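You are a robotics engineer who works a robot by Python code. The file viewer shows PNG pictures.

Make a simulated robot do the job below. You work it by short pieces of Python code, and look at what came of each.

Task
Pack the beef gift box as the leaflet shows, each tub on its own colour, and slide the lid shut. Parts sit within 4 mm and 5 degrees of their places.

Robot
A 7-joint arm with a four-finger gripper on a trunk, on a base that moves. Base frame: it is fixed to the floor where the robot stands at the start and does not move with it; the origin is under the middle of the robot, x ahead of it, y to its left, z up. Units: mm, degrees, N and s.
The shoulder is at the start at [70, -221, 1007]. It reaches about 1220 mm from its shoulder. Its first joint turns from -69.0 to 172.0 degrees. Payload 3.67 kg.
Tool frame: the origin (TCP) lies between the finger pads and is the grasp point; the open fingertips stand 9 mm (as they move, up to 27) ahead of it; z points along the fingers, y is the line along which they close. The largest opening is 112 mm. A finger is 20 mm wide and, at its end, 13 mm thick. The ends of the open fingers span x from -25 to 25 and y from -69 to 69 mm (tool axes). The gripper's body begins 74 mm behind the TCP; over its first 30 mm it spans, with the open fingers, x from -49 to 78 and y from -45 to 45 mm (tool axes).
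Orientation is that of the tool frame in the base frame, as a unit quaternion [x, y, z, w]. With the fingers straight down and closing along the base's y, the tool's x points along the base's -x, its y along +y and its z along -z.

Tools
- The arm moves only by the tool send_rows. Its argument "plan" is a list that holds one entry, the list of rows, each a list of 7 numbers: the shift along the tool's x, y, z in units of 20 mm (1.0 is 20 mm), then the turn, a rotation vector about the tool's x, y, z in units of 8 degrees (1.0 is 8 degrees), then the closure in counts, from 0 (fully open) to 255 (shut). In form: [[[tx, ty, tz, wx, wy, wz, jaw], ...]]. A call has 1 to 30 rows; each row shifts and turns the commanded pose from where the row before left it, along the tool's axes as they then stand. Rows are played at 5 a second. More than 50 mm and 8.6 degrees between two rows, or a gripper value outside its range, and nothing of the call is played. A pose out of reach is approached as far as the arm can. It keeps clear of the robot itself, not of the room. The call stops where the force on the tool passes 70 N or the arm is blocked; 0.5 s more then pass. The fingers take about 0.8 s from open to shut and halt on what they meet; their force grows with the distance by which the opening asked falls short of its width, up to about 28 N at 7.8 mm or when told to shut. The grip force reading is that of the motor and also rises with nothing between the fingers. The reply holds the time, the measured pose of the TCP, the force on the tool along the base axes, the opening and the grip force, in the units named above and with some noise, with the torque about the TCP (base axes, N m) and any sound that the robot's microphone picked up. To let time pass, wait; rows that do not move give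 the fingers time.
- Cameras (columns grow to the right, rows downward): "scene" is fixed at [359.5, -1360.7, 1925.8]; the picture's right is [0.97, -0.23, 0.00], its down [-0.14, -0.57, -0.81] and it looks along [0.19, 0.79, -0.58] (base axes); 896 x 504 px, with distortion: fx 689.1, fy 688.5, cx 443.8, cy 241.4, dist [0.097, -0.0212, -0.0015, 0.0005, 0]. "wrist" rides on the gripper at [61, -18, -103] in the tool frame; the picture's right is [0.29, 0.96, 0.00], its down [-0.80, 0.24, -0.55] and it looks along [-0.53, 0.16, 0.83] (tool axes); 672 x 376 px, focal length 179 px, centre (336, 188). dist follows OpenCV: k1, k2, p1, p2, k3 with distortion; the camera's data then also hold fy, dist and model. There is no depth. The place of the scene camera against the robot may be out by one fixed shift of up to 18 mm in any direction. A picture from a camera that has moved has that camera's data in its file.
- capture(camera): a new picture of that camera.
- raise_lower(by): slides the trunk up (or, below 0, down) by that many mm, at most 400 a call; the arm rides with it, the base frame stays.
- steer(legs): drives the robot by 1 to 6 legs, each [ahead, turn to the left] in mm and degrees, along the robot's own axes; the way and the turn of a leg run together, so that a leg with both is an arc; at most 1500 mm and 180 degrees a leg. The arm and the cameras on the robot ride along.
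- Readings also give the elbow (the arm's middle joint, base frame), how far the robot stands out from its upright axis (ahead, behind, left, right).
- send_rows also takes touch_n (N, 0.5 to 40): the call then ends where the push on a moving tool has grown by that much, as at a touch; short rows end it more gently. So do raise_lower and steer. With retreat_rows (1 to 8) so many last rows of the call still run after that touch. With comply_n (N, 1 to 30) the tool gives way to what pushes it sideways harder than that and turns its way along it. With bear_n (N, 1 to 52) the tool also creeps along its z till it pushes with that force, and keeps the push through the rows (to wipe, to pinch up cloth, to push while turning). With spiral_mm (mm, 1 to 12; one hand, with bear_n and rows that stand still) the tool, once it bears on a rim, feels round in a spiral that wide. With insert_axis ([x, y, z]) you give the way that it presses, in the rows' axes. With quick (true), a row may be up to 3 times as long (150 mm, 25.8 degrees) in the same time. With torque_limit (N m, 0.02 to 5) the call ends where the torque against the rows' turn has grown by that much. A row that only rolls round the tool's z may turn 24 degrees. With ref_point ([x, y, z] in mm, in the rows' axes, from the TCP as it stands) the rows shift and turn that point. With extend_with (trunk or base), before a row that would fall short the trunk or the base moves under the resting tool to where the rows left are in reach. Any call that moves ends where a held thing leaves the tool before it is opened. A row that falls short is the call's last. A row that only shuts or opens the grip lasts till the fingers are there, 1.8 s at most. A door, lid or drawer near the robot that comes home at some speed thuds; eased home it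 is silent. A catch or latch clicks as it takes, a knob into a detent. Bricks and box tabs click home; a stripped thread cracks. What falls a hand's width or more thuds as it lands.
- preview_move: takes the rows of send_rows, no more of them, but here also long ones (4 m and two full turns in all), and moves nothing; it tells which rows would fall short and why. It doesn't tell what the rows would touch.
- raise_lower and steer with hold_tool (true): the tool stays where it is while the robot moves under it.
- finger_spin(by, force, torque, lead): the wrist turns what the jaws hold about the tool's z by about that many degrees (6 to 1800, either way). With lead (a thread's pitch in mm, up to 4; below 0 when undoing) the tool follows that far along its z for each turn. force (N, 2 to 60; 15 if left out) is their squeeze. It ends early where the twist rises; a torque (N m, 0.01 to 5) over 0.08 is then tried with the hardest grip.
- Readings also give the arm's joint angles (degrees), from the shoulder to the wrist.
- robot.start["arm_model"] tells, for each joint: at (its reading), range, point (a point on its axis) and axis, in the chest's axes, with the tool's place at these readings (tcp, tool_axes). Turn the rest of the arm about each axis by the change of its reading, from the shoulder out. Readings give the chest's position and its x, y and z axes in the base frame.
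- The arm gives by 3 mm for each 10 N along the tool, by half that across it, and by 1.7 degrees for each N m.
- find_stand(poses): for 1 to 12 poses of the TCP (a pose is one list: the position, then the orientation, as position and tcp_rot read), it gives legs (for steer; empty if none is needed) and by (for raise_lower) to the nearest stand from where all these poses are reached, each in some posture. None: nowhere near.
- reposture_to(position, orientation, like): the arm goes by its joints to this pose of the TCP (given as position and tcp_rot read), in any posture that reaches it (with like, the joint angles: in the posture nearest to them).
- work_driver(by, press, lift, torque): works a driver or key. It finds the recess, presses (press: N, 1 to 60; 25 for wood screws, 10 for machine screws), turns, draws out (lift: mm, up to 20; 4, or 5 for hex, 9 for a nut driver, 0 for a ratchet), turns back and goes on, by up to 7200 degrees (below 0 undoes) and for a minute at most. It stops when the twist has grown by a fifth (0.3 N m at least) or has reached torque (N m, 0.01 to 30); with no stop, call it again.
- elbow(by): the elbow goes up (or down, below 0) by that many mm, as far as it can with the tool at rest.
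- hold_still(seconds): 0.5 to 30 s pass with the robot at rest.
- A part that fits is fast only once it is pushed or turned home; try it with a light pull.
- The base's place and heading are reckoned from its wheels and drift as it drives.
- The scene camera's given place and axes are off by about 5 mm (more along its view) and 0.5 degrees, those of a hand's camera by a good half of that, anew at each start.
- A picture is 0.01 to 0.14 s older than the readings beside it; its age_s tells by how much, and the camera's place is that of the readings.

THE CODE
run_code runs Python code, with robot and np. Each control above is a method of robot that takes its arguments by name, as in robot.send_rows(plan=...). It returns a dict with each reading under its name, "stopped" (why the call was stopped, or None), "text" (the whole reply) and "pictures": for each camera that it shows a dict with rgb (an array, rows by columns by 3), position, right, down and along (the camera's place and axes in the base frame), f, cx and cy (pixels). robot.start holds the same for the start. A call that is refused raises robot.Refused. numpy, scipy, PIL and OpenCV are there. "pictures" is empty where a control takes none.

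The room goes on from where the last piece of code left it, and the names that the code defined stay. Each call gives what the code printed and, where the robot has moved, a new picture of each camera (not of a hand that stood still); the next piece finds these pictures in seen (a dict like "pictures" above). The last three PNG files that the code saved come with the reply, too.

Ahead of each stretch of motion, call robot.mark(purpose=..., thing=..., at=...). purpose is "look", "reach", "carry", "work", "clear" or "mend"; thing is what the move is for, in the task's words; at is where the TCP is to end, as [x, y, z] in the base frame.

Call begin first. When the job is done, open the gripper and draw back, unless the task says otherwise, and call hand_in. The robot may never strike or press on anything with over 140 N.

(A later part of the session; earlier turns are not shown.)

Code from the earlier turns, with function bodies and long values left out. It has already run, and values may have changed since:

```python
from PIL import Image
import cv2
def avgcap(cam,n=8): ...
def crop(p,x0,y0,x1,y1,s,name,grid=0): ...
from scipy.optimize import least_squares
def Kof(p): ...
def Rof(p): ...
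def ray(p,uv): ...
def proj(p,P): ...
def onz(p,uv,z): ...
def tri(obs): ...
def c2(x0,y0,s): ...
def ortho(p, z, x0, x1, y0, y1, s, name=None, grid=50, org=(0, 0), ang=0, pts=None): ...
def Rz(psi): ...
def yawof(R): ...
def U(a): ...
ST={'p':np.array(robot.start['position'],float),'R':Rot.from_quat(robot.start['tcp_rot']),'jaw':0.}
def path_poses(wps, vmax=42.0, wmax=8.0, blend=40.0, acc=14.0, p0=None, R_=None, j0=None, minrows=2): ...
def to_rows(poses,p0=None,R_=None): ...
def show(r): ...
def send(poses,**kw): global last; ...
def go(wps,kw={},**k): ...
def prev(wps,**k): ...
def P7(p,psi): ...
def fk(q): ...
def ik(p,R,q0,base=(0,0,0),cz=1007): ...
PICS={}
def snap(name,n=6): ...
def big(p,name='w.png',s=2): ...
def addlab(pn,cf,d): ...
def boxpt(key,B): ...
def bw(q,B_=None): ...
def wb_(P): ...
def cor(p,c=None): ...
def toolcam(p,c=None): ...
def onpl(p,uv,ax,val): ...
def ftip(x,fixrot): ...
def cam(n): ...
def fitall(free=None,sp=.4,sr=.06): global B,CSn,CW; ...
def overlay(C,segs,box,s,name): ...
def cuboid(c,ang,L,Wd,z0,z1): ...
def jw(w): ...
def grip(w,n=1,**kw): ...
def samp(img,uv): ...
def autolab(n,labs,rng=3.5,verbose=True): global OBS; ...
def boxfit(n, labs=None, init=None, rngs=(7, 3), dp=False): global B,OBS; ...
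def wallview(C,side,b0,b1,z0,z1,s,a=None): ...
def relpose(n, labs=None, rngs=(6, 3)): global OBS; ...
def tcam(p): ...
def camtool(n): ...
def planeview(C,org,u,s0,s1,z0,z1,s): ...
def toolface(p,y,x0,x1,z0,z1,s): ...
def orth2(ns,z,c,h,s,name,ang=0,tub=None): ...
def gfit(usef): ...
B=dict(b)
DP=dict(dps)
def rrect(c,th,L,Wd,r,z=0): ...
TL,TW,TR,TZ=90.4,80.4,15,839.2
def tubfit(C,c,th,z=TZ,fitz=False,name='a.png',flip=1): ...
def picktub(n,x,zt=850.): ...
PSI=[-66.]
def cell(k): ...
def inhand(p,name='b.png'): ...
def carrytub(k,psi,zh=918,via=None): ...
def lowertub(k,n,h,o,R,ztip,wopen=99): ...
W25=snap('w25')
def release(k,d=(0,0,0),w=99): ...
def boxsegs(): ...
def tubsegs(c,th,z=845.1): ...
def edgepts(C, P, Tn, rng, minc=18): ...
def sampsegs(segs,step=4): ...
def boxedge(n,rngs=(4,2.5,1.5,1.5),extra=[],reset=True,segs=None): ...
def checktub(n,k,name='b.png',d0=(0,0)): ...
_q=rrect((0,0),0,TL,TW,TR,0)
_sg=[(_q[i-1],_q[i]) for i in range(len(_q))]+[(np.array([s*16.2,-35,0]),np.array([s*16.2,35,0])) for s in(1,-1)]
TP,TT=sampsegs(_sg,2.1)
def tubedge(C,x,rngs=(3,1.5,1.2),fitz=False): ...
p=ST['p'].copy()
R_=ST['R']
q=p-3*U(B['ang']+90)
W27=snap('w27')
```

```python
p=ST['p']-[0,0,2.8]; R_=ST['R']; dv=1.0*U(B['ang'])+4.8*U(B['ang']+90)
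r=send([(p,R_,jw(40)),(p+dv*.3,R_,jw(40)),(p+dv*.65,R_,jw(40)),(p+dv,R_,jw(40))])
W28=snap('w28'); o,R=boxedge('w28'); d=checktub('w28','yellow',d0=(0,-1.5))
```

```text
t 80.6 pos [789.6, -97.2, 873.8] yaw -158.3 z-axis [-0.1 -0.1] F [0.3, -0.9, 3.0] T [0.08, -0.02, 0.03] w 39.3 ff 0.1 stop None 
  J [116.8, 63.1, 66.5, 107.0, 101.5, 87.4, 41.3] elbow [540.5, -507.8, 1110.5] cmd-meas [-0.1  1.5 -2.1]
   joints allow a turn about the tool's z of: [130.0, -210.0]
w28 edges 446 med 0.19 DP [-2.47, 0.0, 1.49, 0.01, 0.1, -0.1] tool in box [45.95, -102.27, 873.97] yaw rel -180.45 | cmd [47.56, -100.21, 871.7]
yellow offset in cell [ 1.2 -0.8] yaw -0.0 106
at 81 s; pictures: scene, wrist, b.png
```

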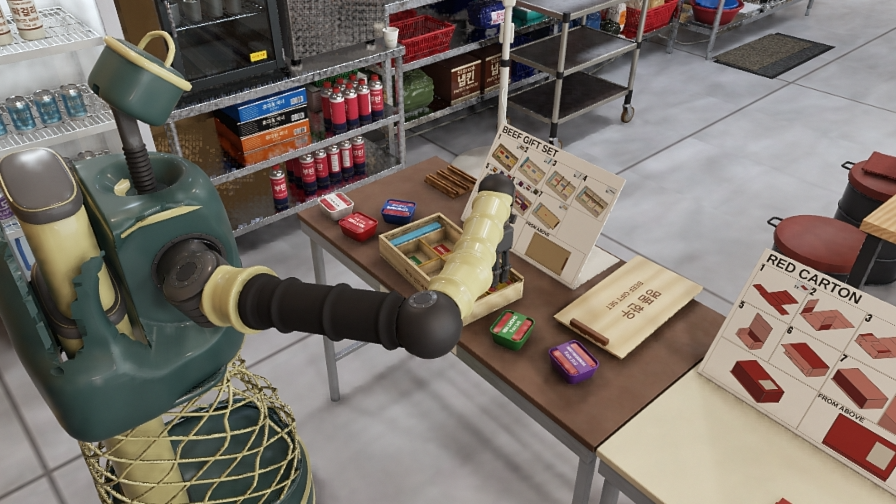

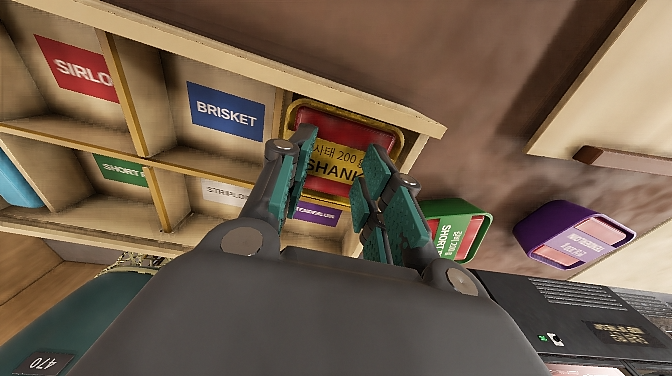

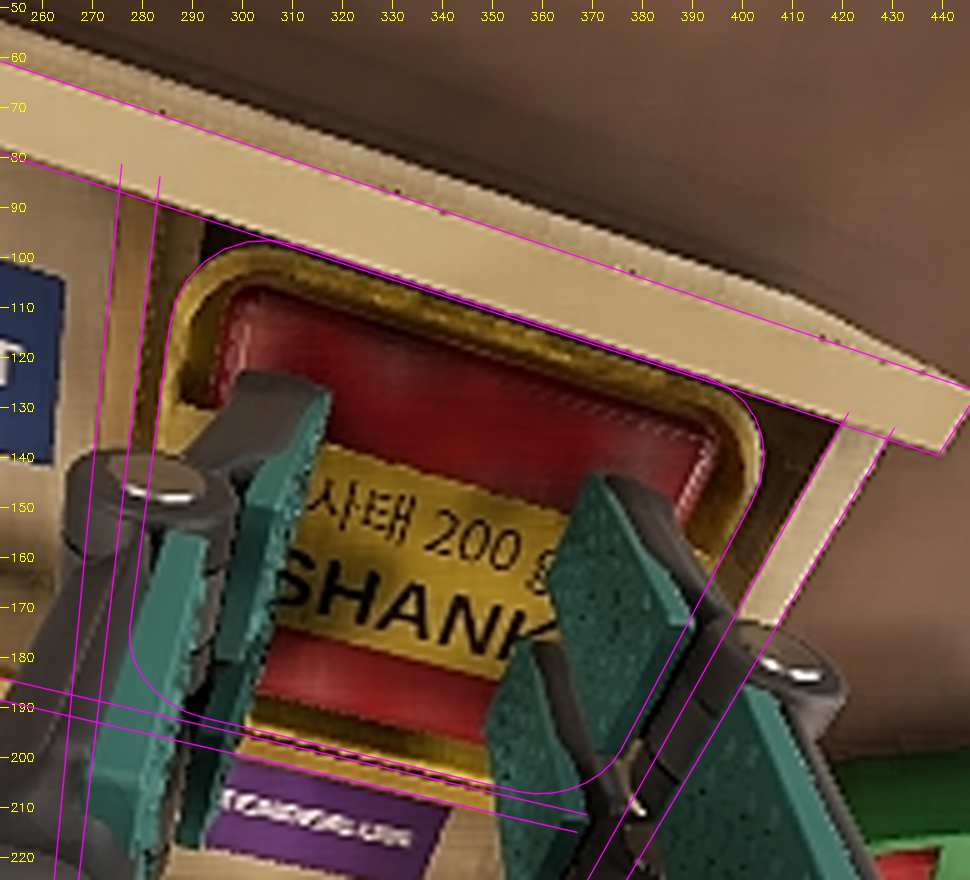

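```python
xb=tubfit(cam('w8'),(629,287),64,name=None); xr=tubfit(cam('w5'),(505,236),37,name=None); xw=tubfit(cam('w1'),(454,357),20,name=None); xg=tubfit(cam('w10'),(786,-264),-47,name=None); xp=tubfit(cam('w25'),(883,-392),193,name=None)
def totub(k,x,psi,via=[]):
    robot.mark(purpose='reach',thing=k+' tub',at=[x[0],x[1],852.5])
    p=ST['p']; d=x[:2]-p[:2]; e=d/np.linalg.norm(d); psi0=PSI[0]
    w=[((p[0],p[1],920),psi0,None)]+via+[((*(x[:2]-e*10),918),psi-np.sign(psi-psi0)*1.0,jw(106)),((x[0],x[1],890),psi,jw(106))]
    r=go(w,blend=[25]+[60]*len(via)+[25]); PSI[0]=psi; return r
r=totub('blue',xb,xb[2]-180)
W29=snap('w29'); big(W29); x=tubfit(cam('w29'),xb[:2],xb[2])
```

```text
tub [628.01, 287.37, 62.69, 839.2]
tub [503.57, 238.55, 35.94, 839.2]
tub [454.9, 358.5, 22.15, 839.2]
tub [790.1, -267.08, -45.41, 839.2]
tub [882.92, -395.57, 193.2, 839.2]
t 84.8 pos [627.6, 286.8, 890.6] yaw -117.6 z-axis [ 0.4 -0. ] F [-0.3, -0.5, 0.4] T [0.02, 0.0, -0.02] w 105.9 ff 0.0 stop None 
  J [111.6, 25.5, 75.4, 103.5, 107.5, 81.1, 33.4] elbow [638.8, -189.3, 1175.5] cmd-meas [ 0.4  0.6 -0.6]
   joints allow a turn about the tool's z of: [170.0, -200.0]
tub [627.83, 284.81, 62.75, 839.2]
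at 85 s; pictures: scene, wrist, w.png, a.png
```

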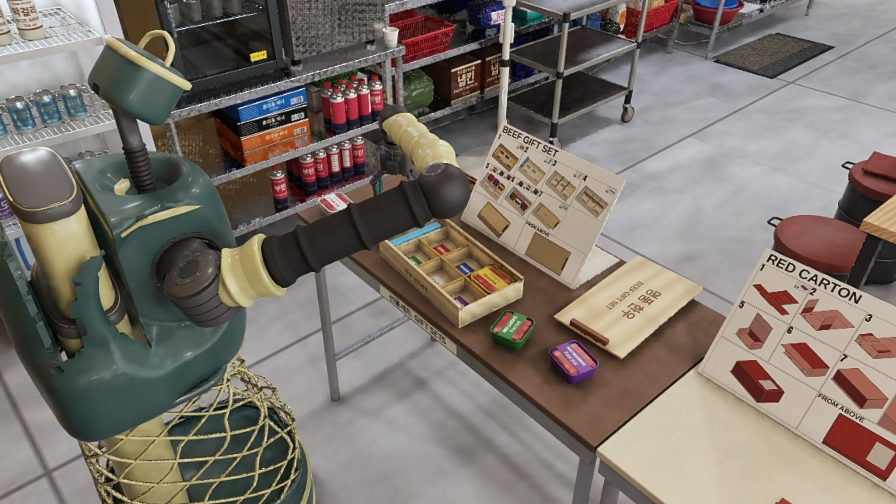

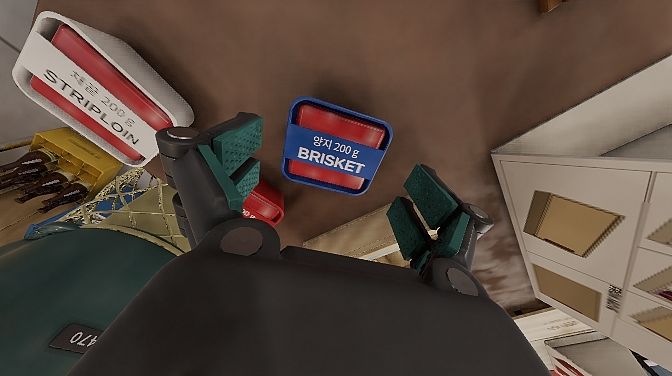

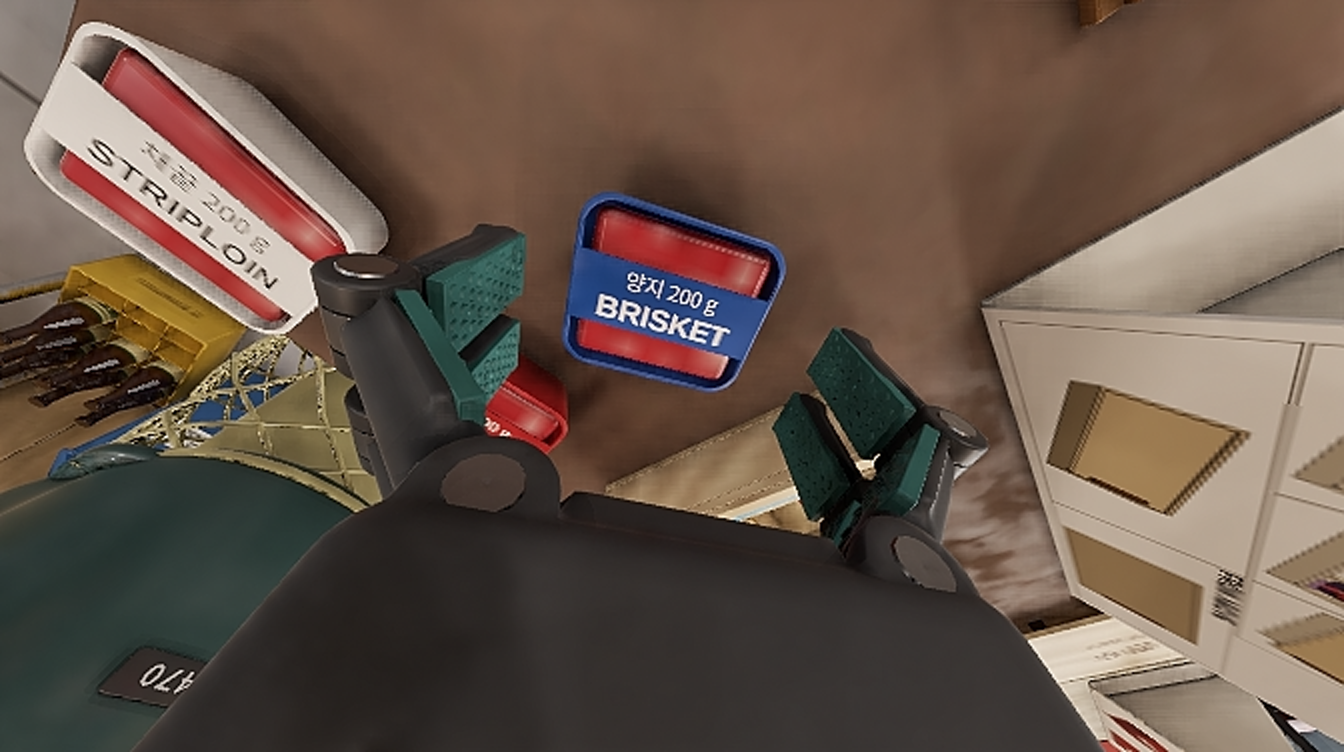

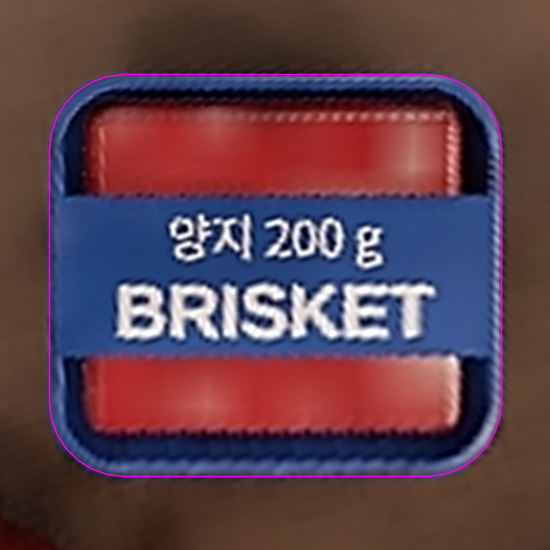

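```python
r=picktub('w29',x,zt=852.3)
W30=snap('w30'); big(W30); h,m=tubedge(tcam(W30),[0,0,0,13],fitz=True); print(np.round(h,2),m)
```

```text
rel [-0.9 -0.5  0. ] dpsi 0.2 off [-0.2  1.3 -0.1] target [627.1 286.8 852.2]
t 86.8 pos [626.6, 286.2, 852.2] yaw -117.2 z-axis [ 0.4 -0. ] F [0.3, 0.5, 1.7] T [-0.01, -0.05, -0.02] w 89.6 ff 26.7 stop None 
  J [109.0, 25.4, 74.2, 104.4, 104.6, 79.1, 34.0] elbow [646.7, -184.3, 1158.7] cmd-meas [0.5 0.6 0. ]
   joints allow a turn about the tool's z of: [170.0, -200.0]
[-0.6 -0.2 -0.1 11.6] 152
at 87 s; pictures: scene, wrist, w.png
```

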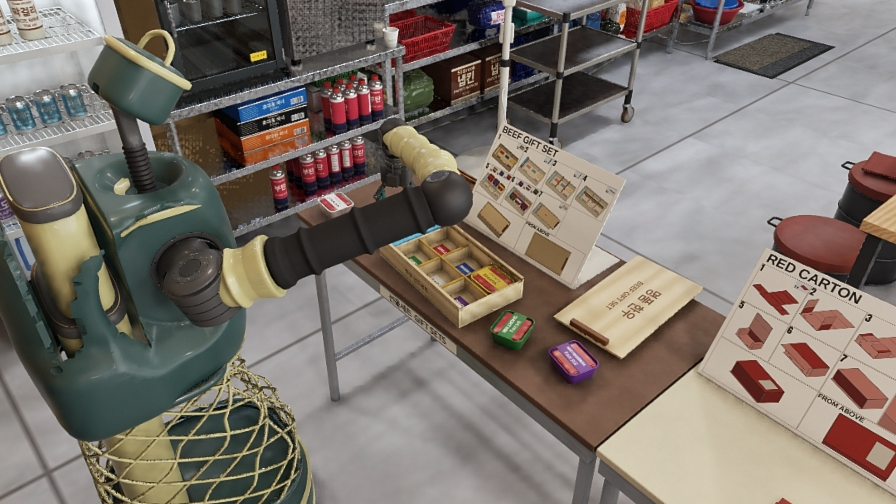

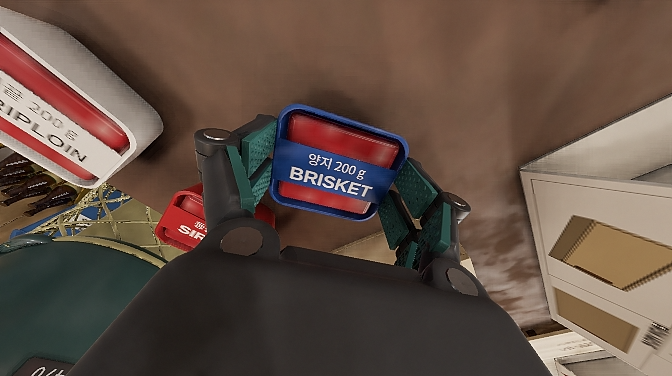

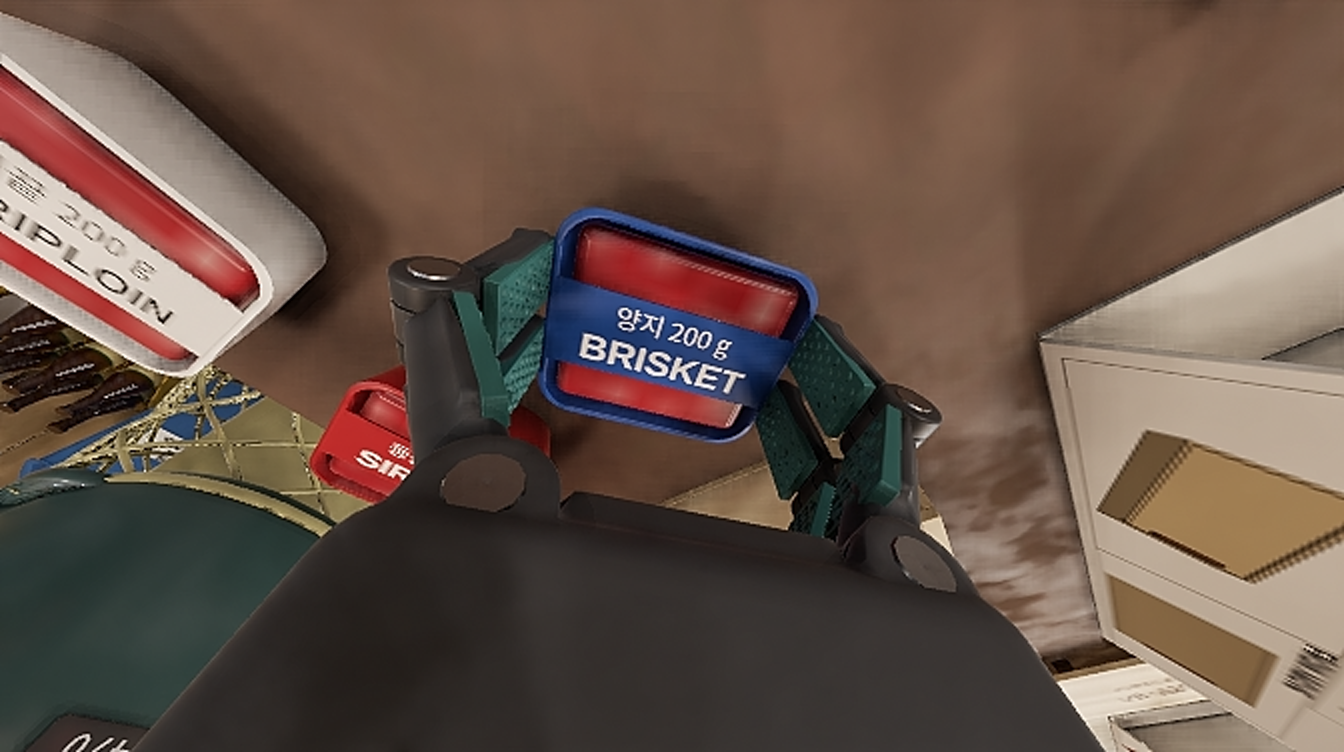

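```python
def lowertub(k,h,o,R,ztcp):
    tc=o+R.apply([h[0],h[1],30.]); err=bw(cell(k))-tc; err[2]=0
    dyaw=(B['ang']-(yawof(R)-h[2])+90)%180-90
    zt=ztcp+(ST['p'][2]-o[2])*.7; t=np.r_[(ST['p']+err*.6)[:2],zt]; psi=PSI[0]+dyaw*.6; PSI[0]=psi
    print('err',np.round(wb_(tc)-cell(k),1)[:2],'dyaw %.2f'%dyaw,'target',t)
    return go([((t[0],t[1],ST['p'][2]-10),psi),(t,psi)],blend=6,vmax=14,acc=6)
r=carrytub('blue',B['ang']-180,zh=912)
W31=snap('w31'); big(W31); h,m=tubedge(tcam(W31),h,fitz=True); print(np.round(h,2),m); o,R=boxedge('w31'); print(wb_(o+R.apply([h[0],h[1],30.])))
```

```text
t 90.6 pos [750.9, -2.8, 912.4] yaw -158.1 z-axis [-0.2  0.2] F [0.5, -0.7, -1.1] T [0.0, 0.01, -0.05] w 89.6 ff 26.6 stop None 
  J [119.0, 54.8, 67.7, 108.8, 106.1, 86.7, 50.1] elbow [569.0, -445.9, 1152.0] cmd-meas [ 0.2 -0.3 -0.4]
   joints allow a turn about the tool's z of: [120.0, -220.0]
[-0.5 -0.2 -0.3 11.4] 152
w31 edges 397 med 0.22 DP [0.55, -0.74, 2.72, -0.05, 0.13, 0.01] tool in box [44.41, -4.77, 908.87] yaw rel -180.02 | cmd [46.4, 0.0, 912.0]
[ 43.9  -4.4 878.9]
at 91 s; pictures: scene, wrist, w.png
```

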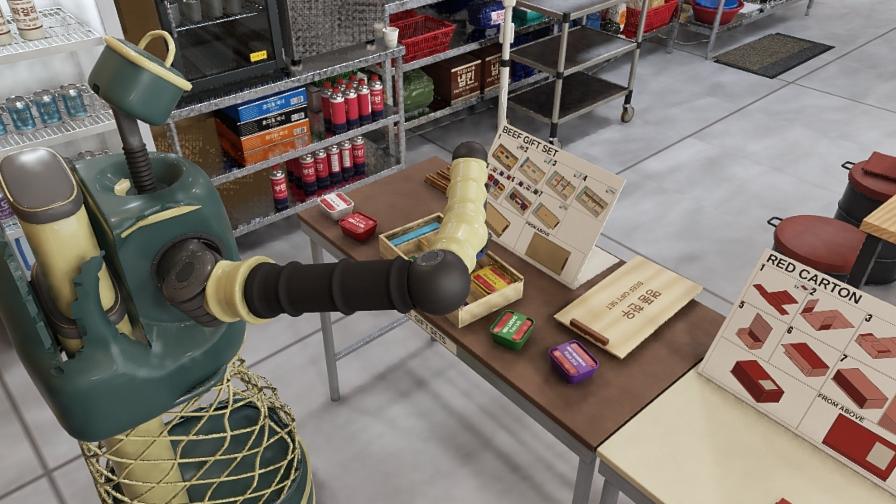

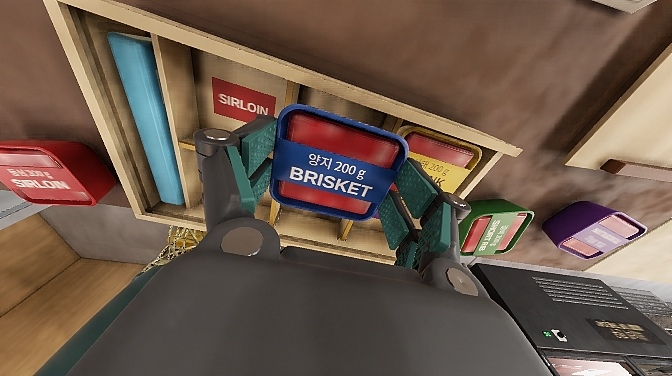

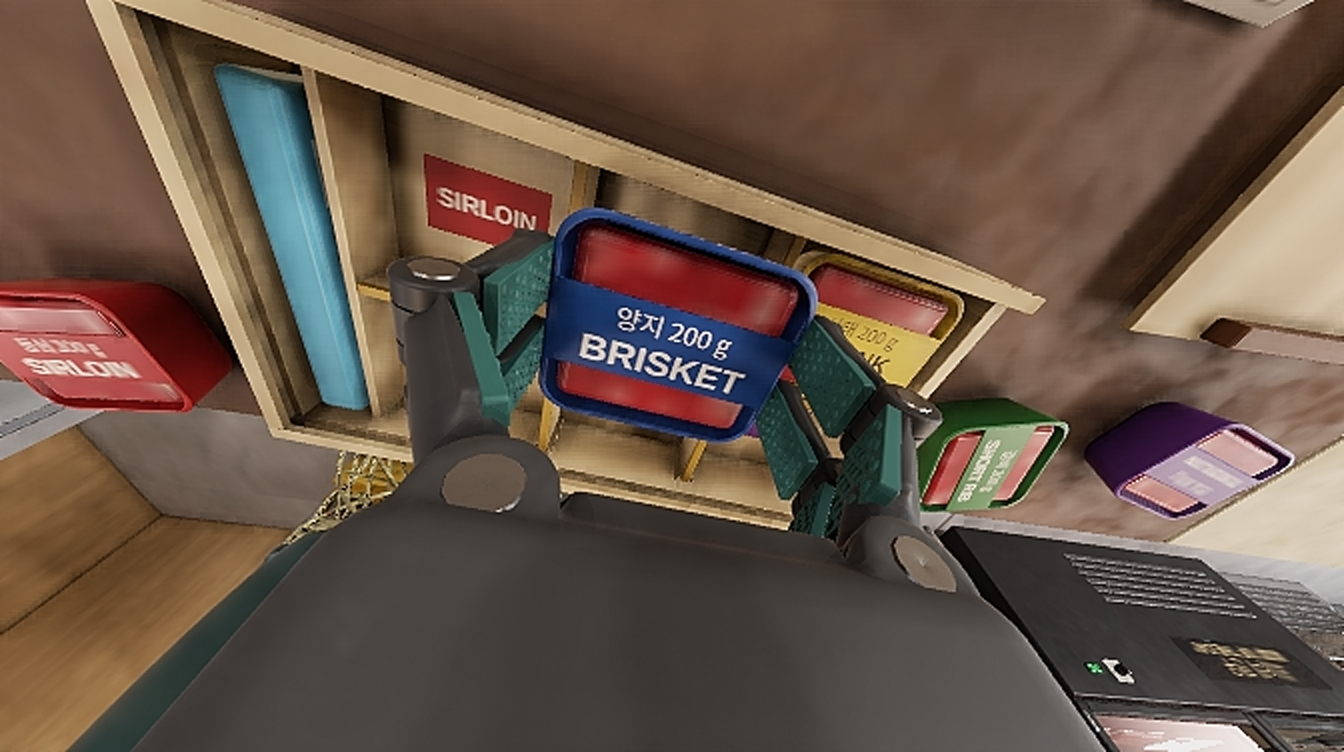

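```python
overlay(cam('w31'),boxsegs(),(30,0,540,280),3,'a.png')
print(camtool('w31')[0]); DP['w31']=np.zeros(6); print(wb_(camtool('w31')[0]),wb_(PICS['w31']['tcp']))
o,R=relpose('w31',labs=['red'])
o,R=boxedge('w31',reset=False,rngs=(2,1.5,1.5))
overlay(cam('w31'),boxsegs(),(30,0,540,280),3,'b.png');
```

```text
[751.1  -8.3 908.9]
[ 45.1  -4.3 911.6] [ 46.3   0.4 912.4]
w31 3 med res 0.05 DP [-3.29, -1.05, -1.24, 0.09, 0.13, -0.02] tool in box [45.4, -0.45, 912.16] yaw rel -180.05 tilt [-0.13, 0.11] | cmd in box [46.4, 0.0, 912.0] -180.00
w31 edges 528 med 0.20 DP [-4.27, -0.17, -1.24, -0.06, -0.05, -0.1] tool in box [44.79, -0.03, 912.47] yaw rel -180.01 | cmd [46.4, 0.0, 912.0]
at 91 s; pictures: a.png, b.png
```

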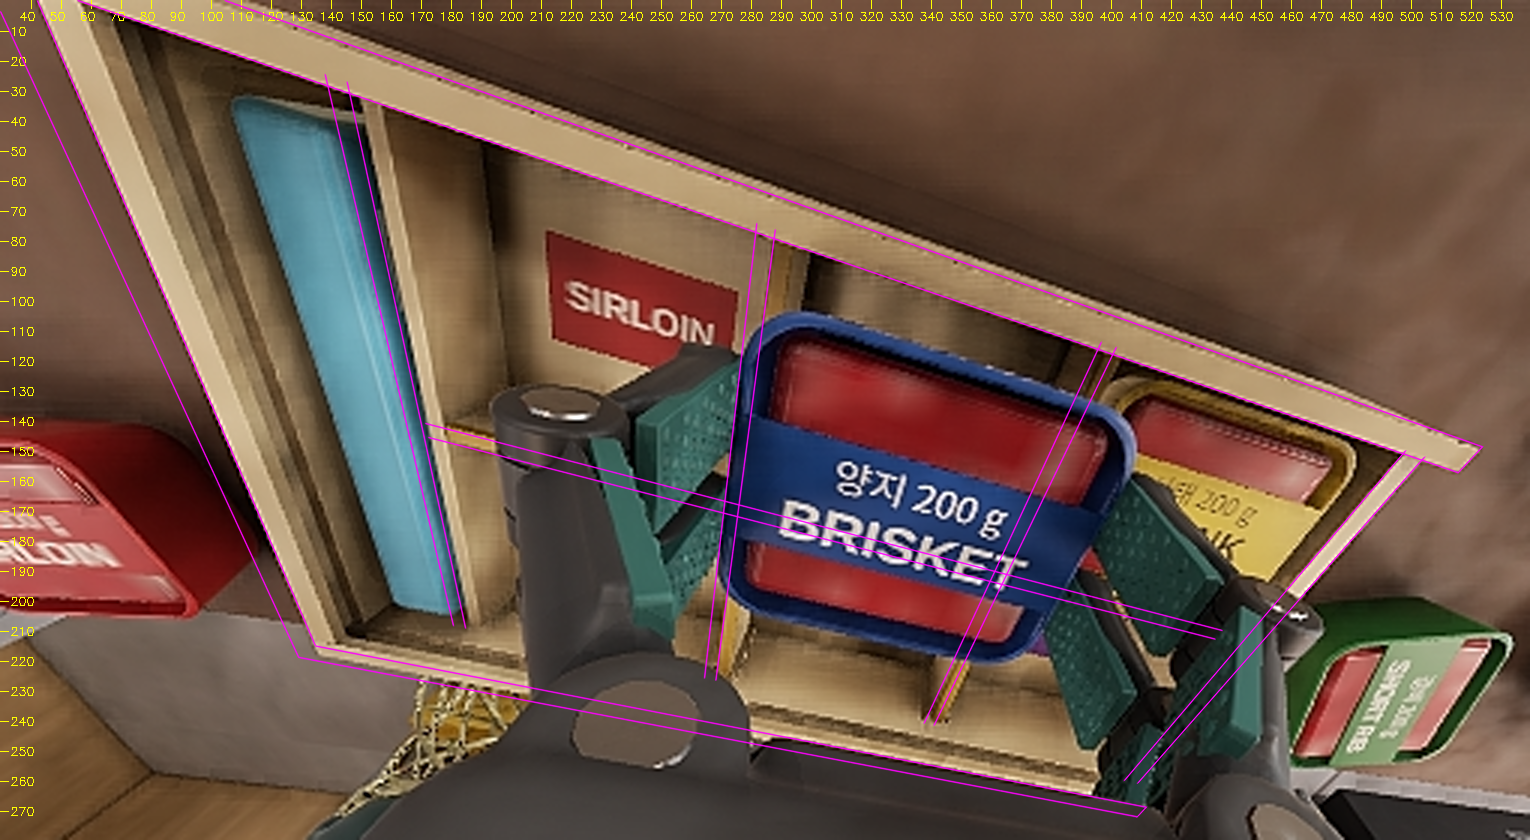

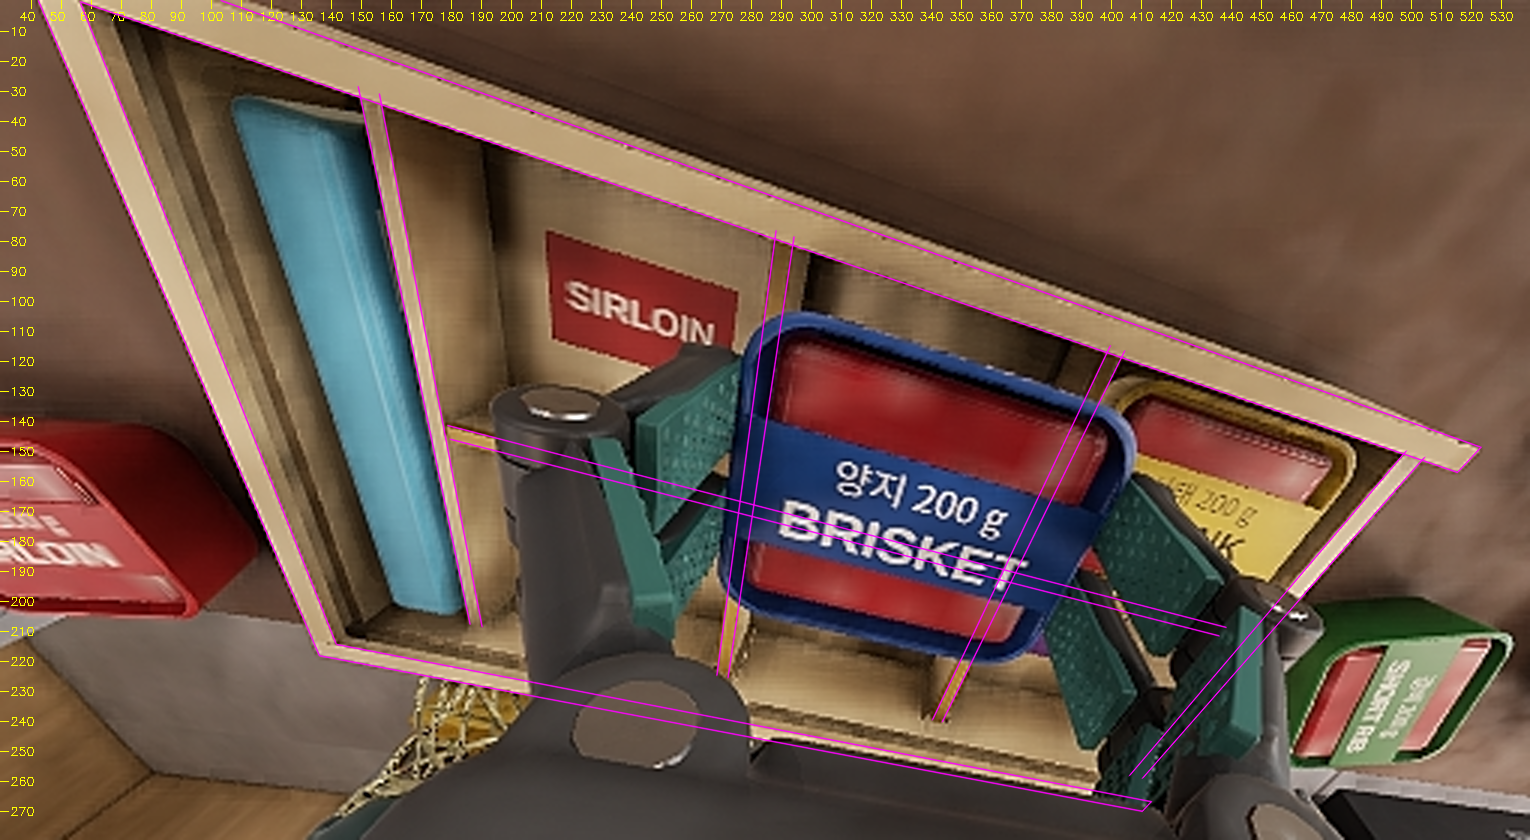

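```python
_boxedge=boxedge
def boxedge(n,extra=[],segs=None):
    P,Tn=sampsegs((segs or boxsegs())+extra); C0=cor(PICS[n]); DP[n]=np.zeros(6); oc=camtool(n)[0]
    d0=Rof(C0)@(PICS[n]['tcp']-oc); best=None
    for d in([0,0,0],[2,0,0],[-2,0,0],[0,2,0],[0,-2,0]):
        DP[n]=np.r_[d0+d,0,0,0]
        for rng in(3,2,1.5):
            q,nn,ok=edgepts(cam(n),P,Tn,rng)
            f=lambda x:np.r_[((proj(cor(C0,x),P[ok])-q[ok])*nn[ok]).sum(1),x[3:]*6,(x[:3]-d0)*.1]
            s=least_squares(f,DP[n],loss='cauchy',f_scale=.3); DP[n]=s.x
        sc=(np.abs(s.fun[:-6])<.4).sum()
        if best is None or sc>best[0]: best=(sc,s.x.copy())
    DP[n]=best[1]; o,R=camtool(n)
    print(n,'inliers',best[0],'tool in box',np.round(wb_(o),2).tolist(),'yaw rel %.2f'%(yawof(R)-B['ang']),'| meas',np.round(wb_(PICS[n]['tcp']),1).tolist(),'cmd',np.round(wb_(PICS[n]['cmd']),1).tolist())
    return o,R
o31,R31=boxedge('w31')
ims=[]
for n in('w7','w15','w17','w31'):
    if n!='w31': relpose(n)
    im=ortho(cam(n),843.5,-100,100,145,200,5,None,grid=0,org=(B['x'],B['y']),ang=B['ang'])
    for b in(157.2,161.25,185.25,189.3): X=int((200-b)*5); cv2.line(im,(X,0),(X,999),(255,0,255),1)
    for a in(-81,81): Y=int((100-a)*5); cv2.line(im,(0,Y),(274,Y),(255,0,255),1)
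    ims.append(im)
Image.fromarray(np.hstack(ims)).save('a.png')
```

```text
w31 inliers 358 tool in box [44.8, 0.02, 912.47] yaw rel -180.01 | meas [46.3, 0.4, 912.4] cmd [46.4, 0.0, 912.0]
w7 12 med res 0.09 DP [-0.88, 0.0, 0.03, 0.04, -0.0, 0.14] tool in box [-1.61, 167.15, 891.71] yaw rel -0.01 tilt [0.06, 0.21] | cmd in box [-1.05, 166.66, 889.5] -0.18
w15 15 med res 0.12 DP [0.28, -0.9, 0.03, -0.01, 0.07, 0.05] tool in box [-1.3, 51.87, 922.14] yaw rel -14.81 tilt [0.24, -0.25] | cmd in box [0.02, 50.72, 921.0] -14.88
w17 10 med res 0.10 DP [-1.16, -0.24, 0.89, 0.06, -0.12, -0.16] tool in box [0.21, 51.4, 853.83] yaw rel 0.15 tilt [0.26, 0.06] | cmd in box [0.45, 51.22, 854.6] 0.14
at 91 s; pictures: a.png
```

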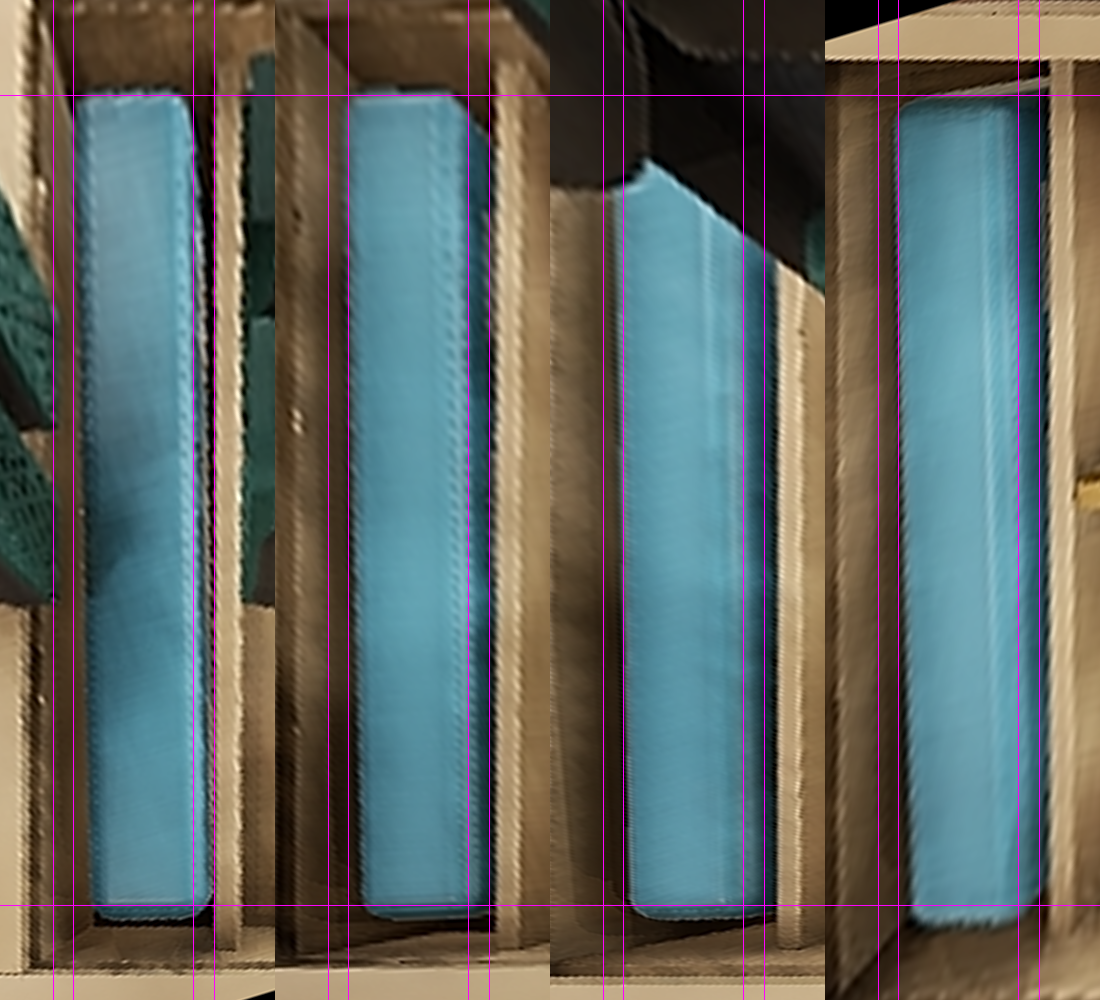

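```python
o,R=boxedge('w31')
r=lowertub('blue',h,o,R,867.0)
W32=snap('w32'); big(W32); o,R=boxedge('w32'); print(wb_(o+R.apply([h[0],h[1],30.]))-cell('blue'))
```

```text
w31 inliers 358 tool in box [44.8, 0.02, 912.47] yaw rel -180.01 | meas [46.3, 0.4, 912.4] cmd [46.4, 0.0, 912.0]
err [-2.1  0.2] dyaw -0.31 target [752.3  -2.8 866.7]
t 92.1 pos [751.5, -2.0, 867.7] yaw -158.1 z-axis [-0.2  0.2] F [-0.1, 0.5, -2.3] T [0.02, -0.05, -0.01] w 89.6 ff 27.2 stop None 
  J [115.7, 55.2, 66.9, 109.8, 103.0, 83.7, 50.8] elbow [575.4, -447.2, 1131.8] cmd-meas [ 0.8 -0.8 -1. ]
   joints allow a turn about the tool's z of: [120.0, -220.0]
w32 inliers 335 tool in box [45.59, 0.13, 866.99] yaw rel -180.00 | meas [47.2, 0.9, 867.7] cmd [47.6, -0.1, 866.7]
[ -1.3   0.4 837. ]
at 92 s; pictures: scene, wrist, w.png
```

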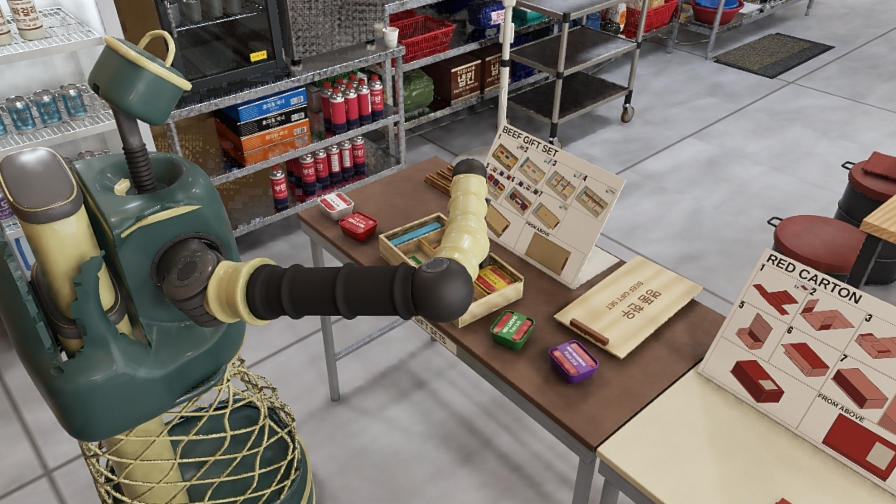

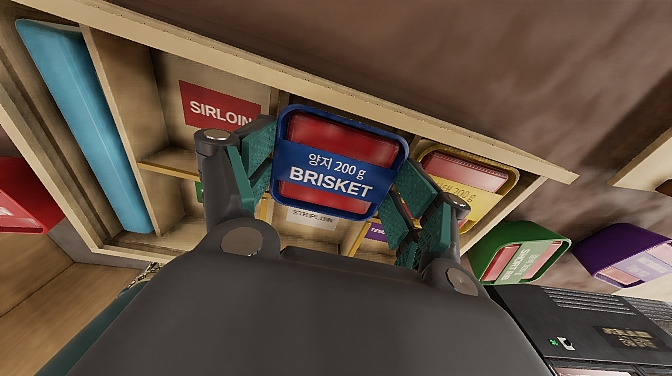

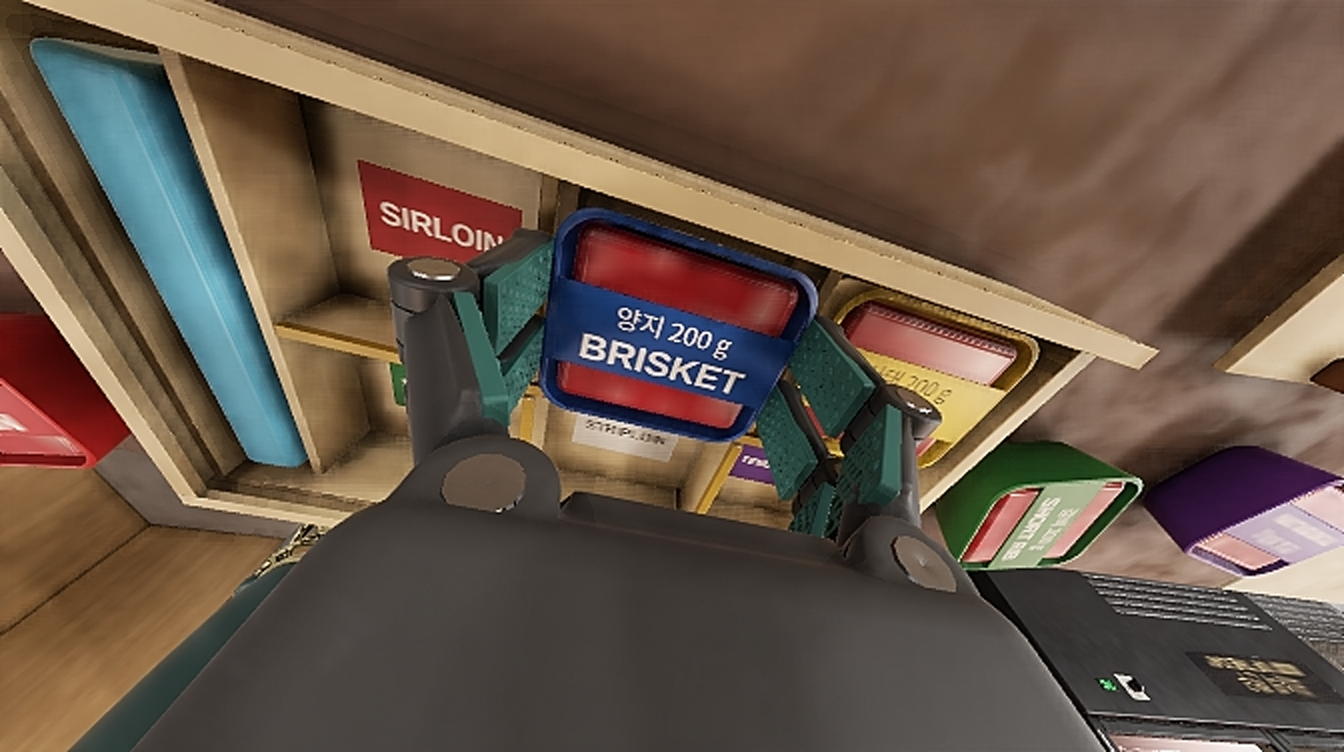

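```python
def release(k,w=106):
    robot.mark(purpose='clear',thing=k+' tub',at=(ST['p']+[0,0,55]).tolist())
    return send([(ST['p'],ST['R'],jw(w))])
r=release('blue')
W33=snap('w33'); o,R=boxedge('w33'); d=checktub('w33','blue')
```

```text
t 92.7 pos [751.1, -3.8, 868.0] yaw -158.1 z-axis [-0.2  0.2] F [1.3, 0.0, -0.1] T [0.0, 0.0, -0.01] w 106.5 ff 0.4 stop None 
  J [115.7, 55.2, 66.9, 109.9, 103.1, 83.7, 50.8] elbow [576.1, -448.2, 1132.2] cmd-meas [ 1.2  1.  -1.3]
   mean force: [-0.05, -0.17, -1.04] | joints allow a turn about the tool's z of: [120.0, -220.0]
w33 inliers 369 tool in box [45.64, -0.06, 867.57] yaw rel -180.01 | meas [46.1, -0.6, 868.0] cmd [47.6, -0.1, 866.7]
blue offset in cell [-1.6  0.4] yaw 0.1 163
at 93 s; pictures: scene, wrist, b.png
```

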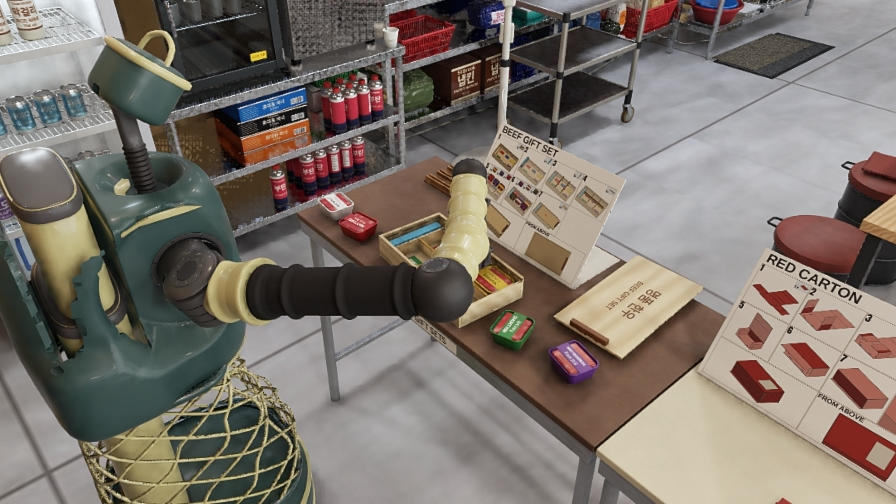

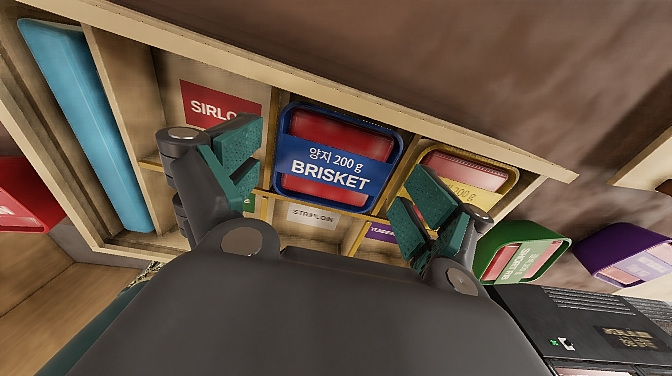

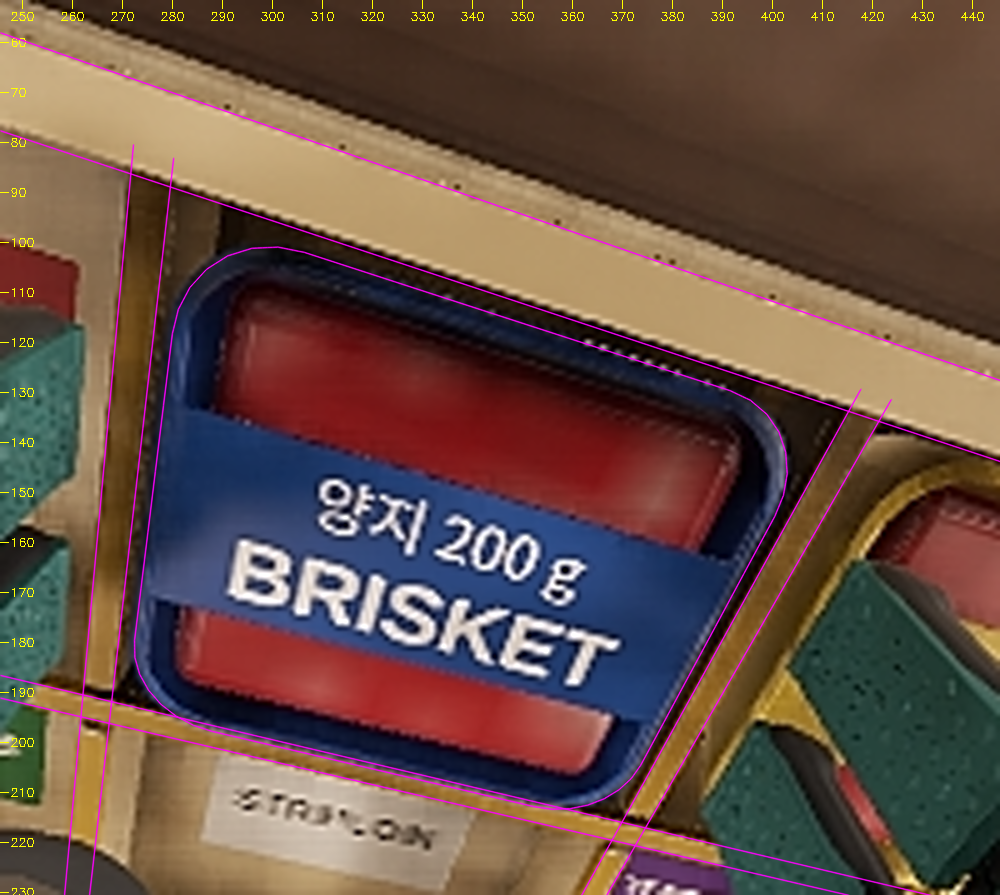

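```python
n_=bw([1.2,0.2,0]); B['x'],B['y']=n_[:2]
r=totub('red',xr,xr[2]-180)
W34=snap('w34'); big(W34); x=tubfit(cam('w34'),xr[:2],xr[2])
```

```text
t 95.8 pos [502.2, 238.2, 888.9] yaw -144.1 z-axis [0.2 0.1] F [-0.1, -0.2, -0.1] T [-0.01, -0.05, 0.02] w 106.5 ff 0.1 stop None 
  J [116.7, 27.8, 74.6, 121.0, 109.1, 76.4, 73.5] elbow [626.8, -216.9, 1210.9] cmd-meas [1.4 0.4 1.1]
   joints allow a turn about the tool's z of: [140.0, -250.0]
tub [504.49, 235.59, 36.28, 839.2]
at 96 s; pictures: scene, wrist, w.png, a.png
```

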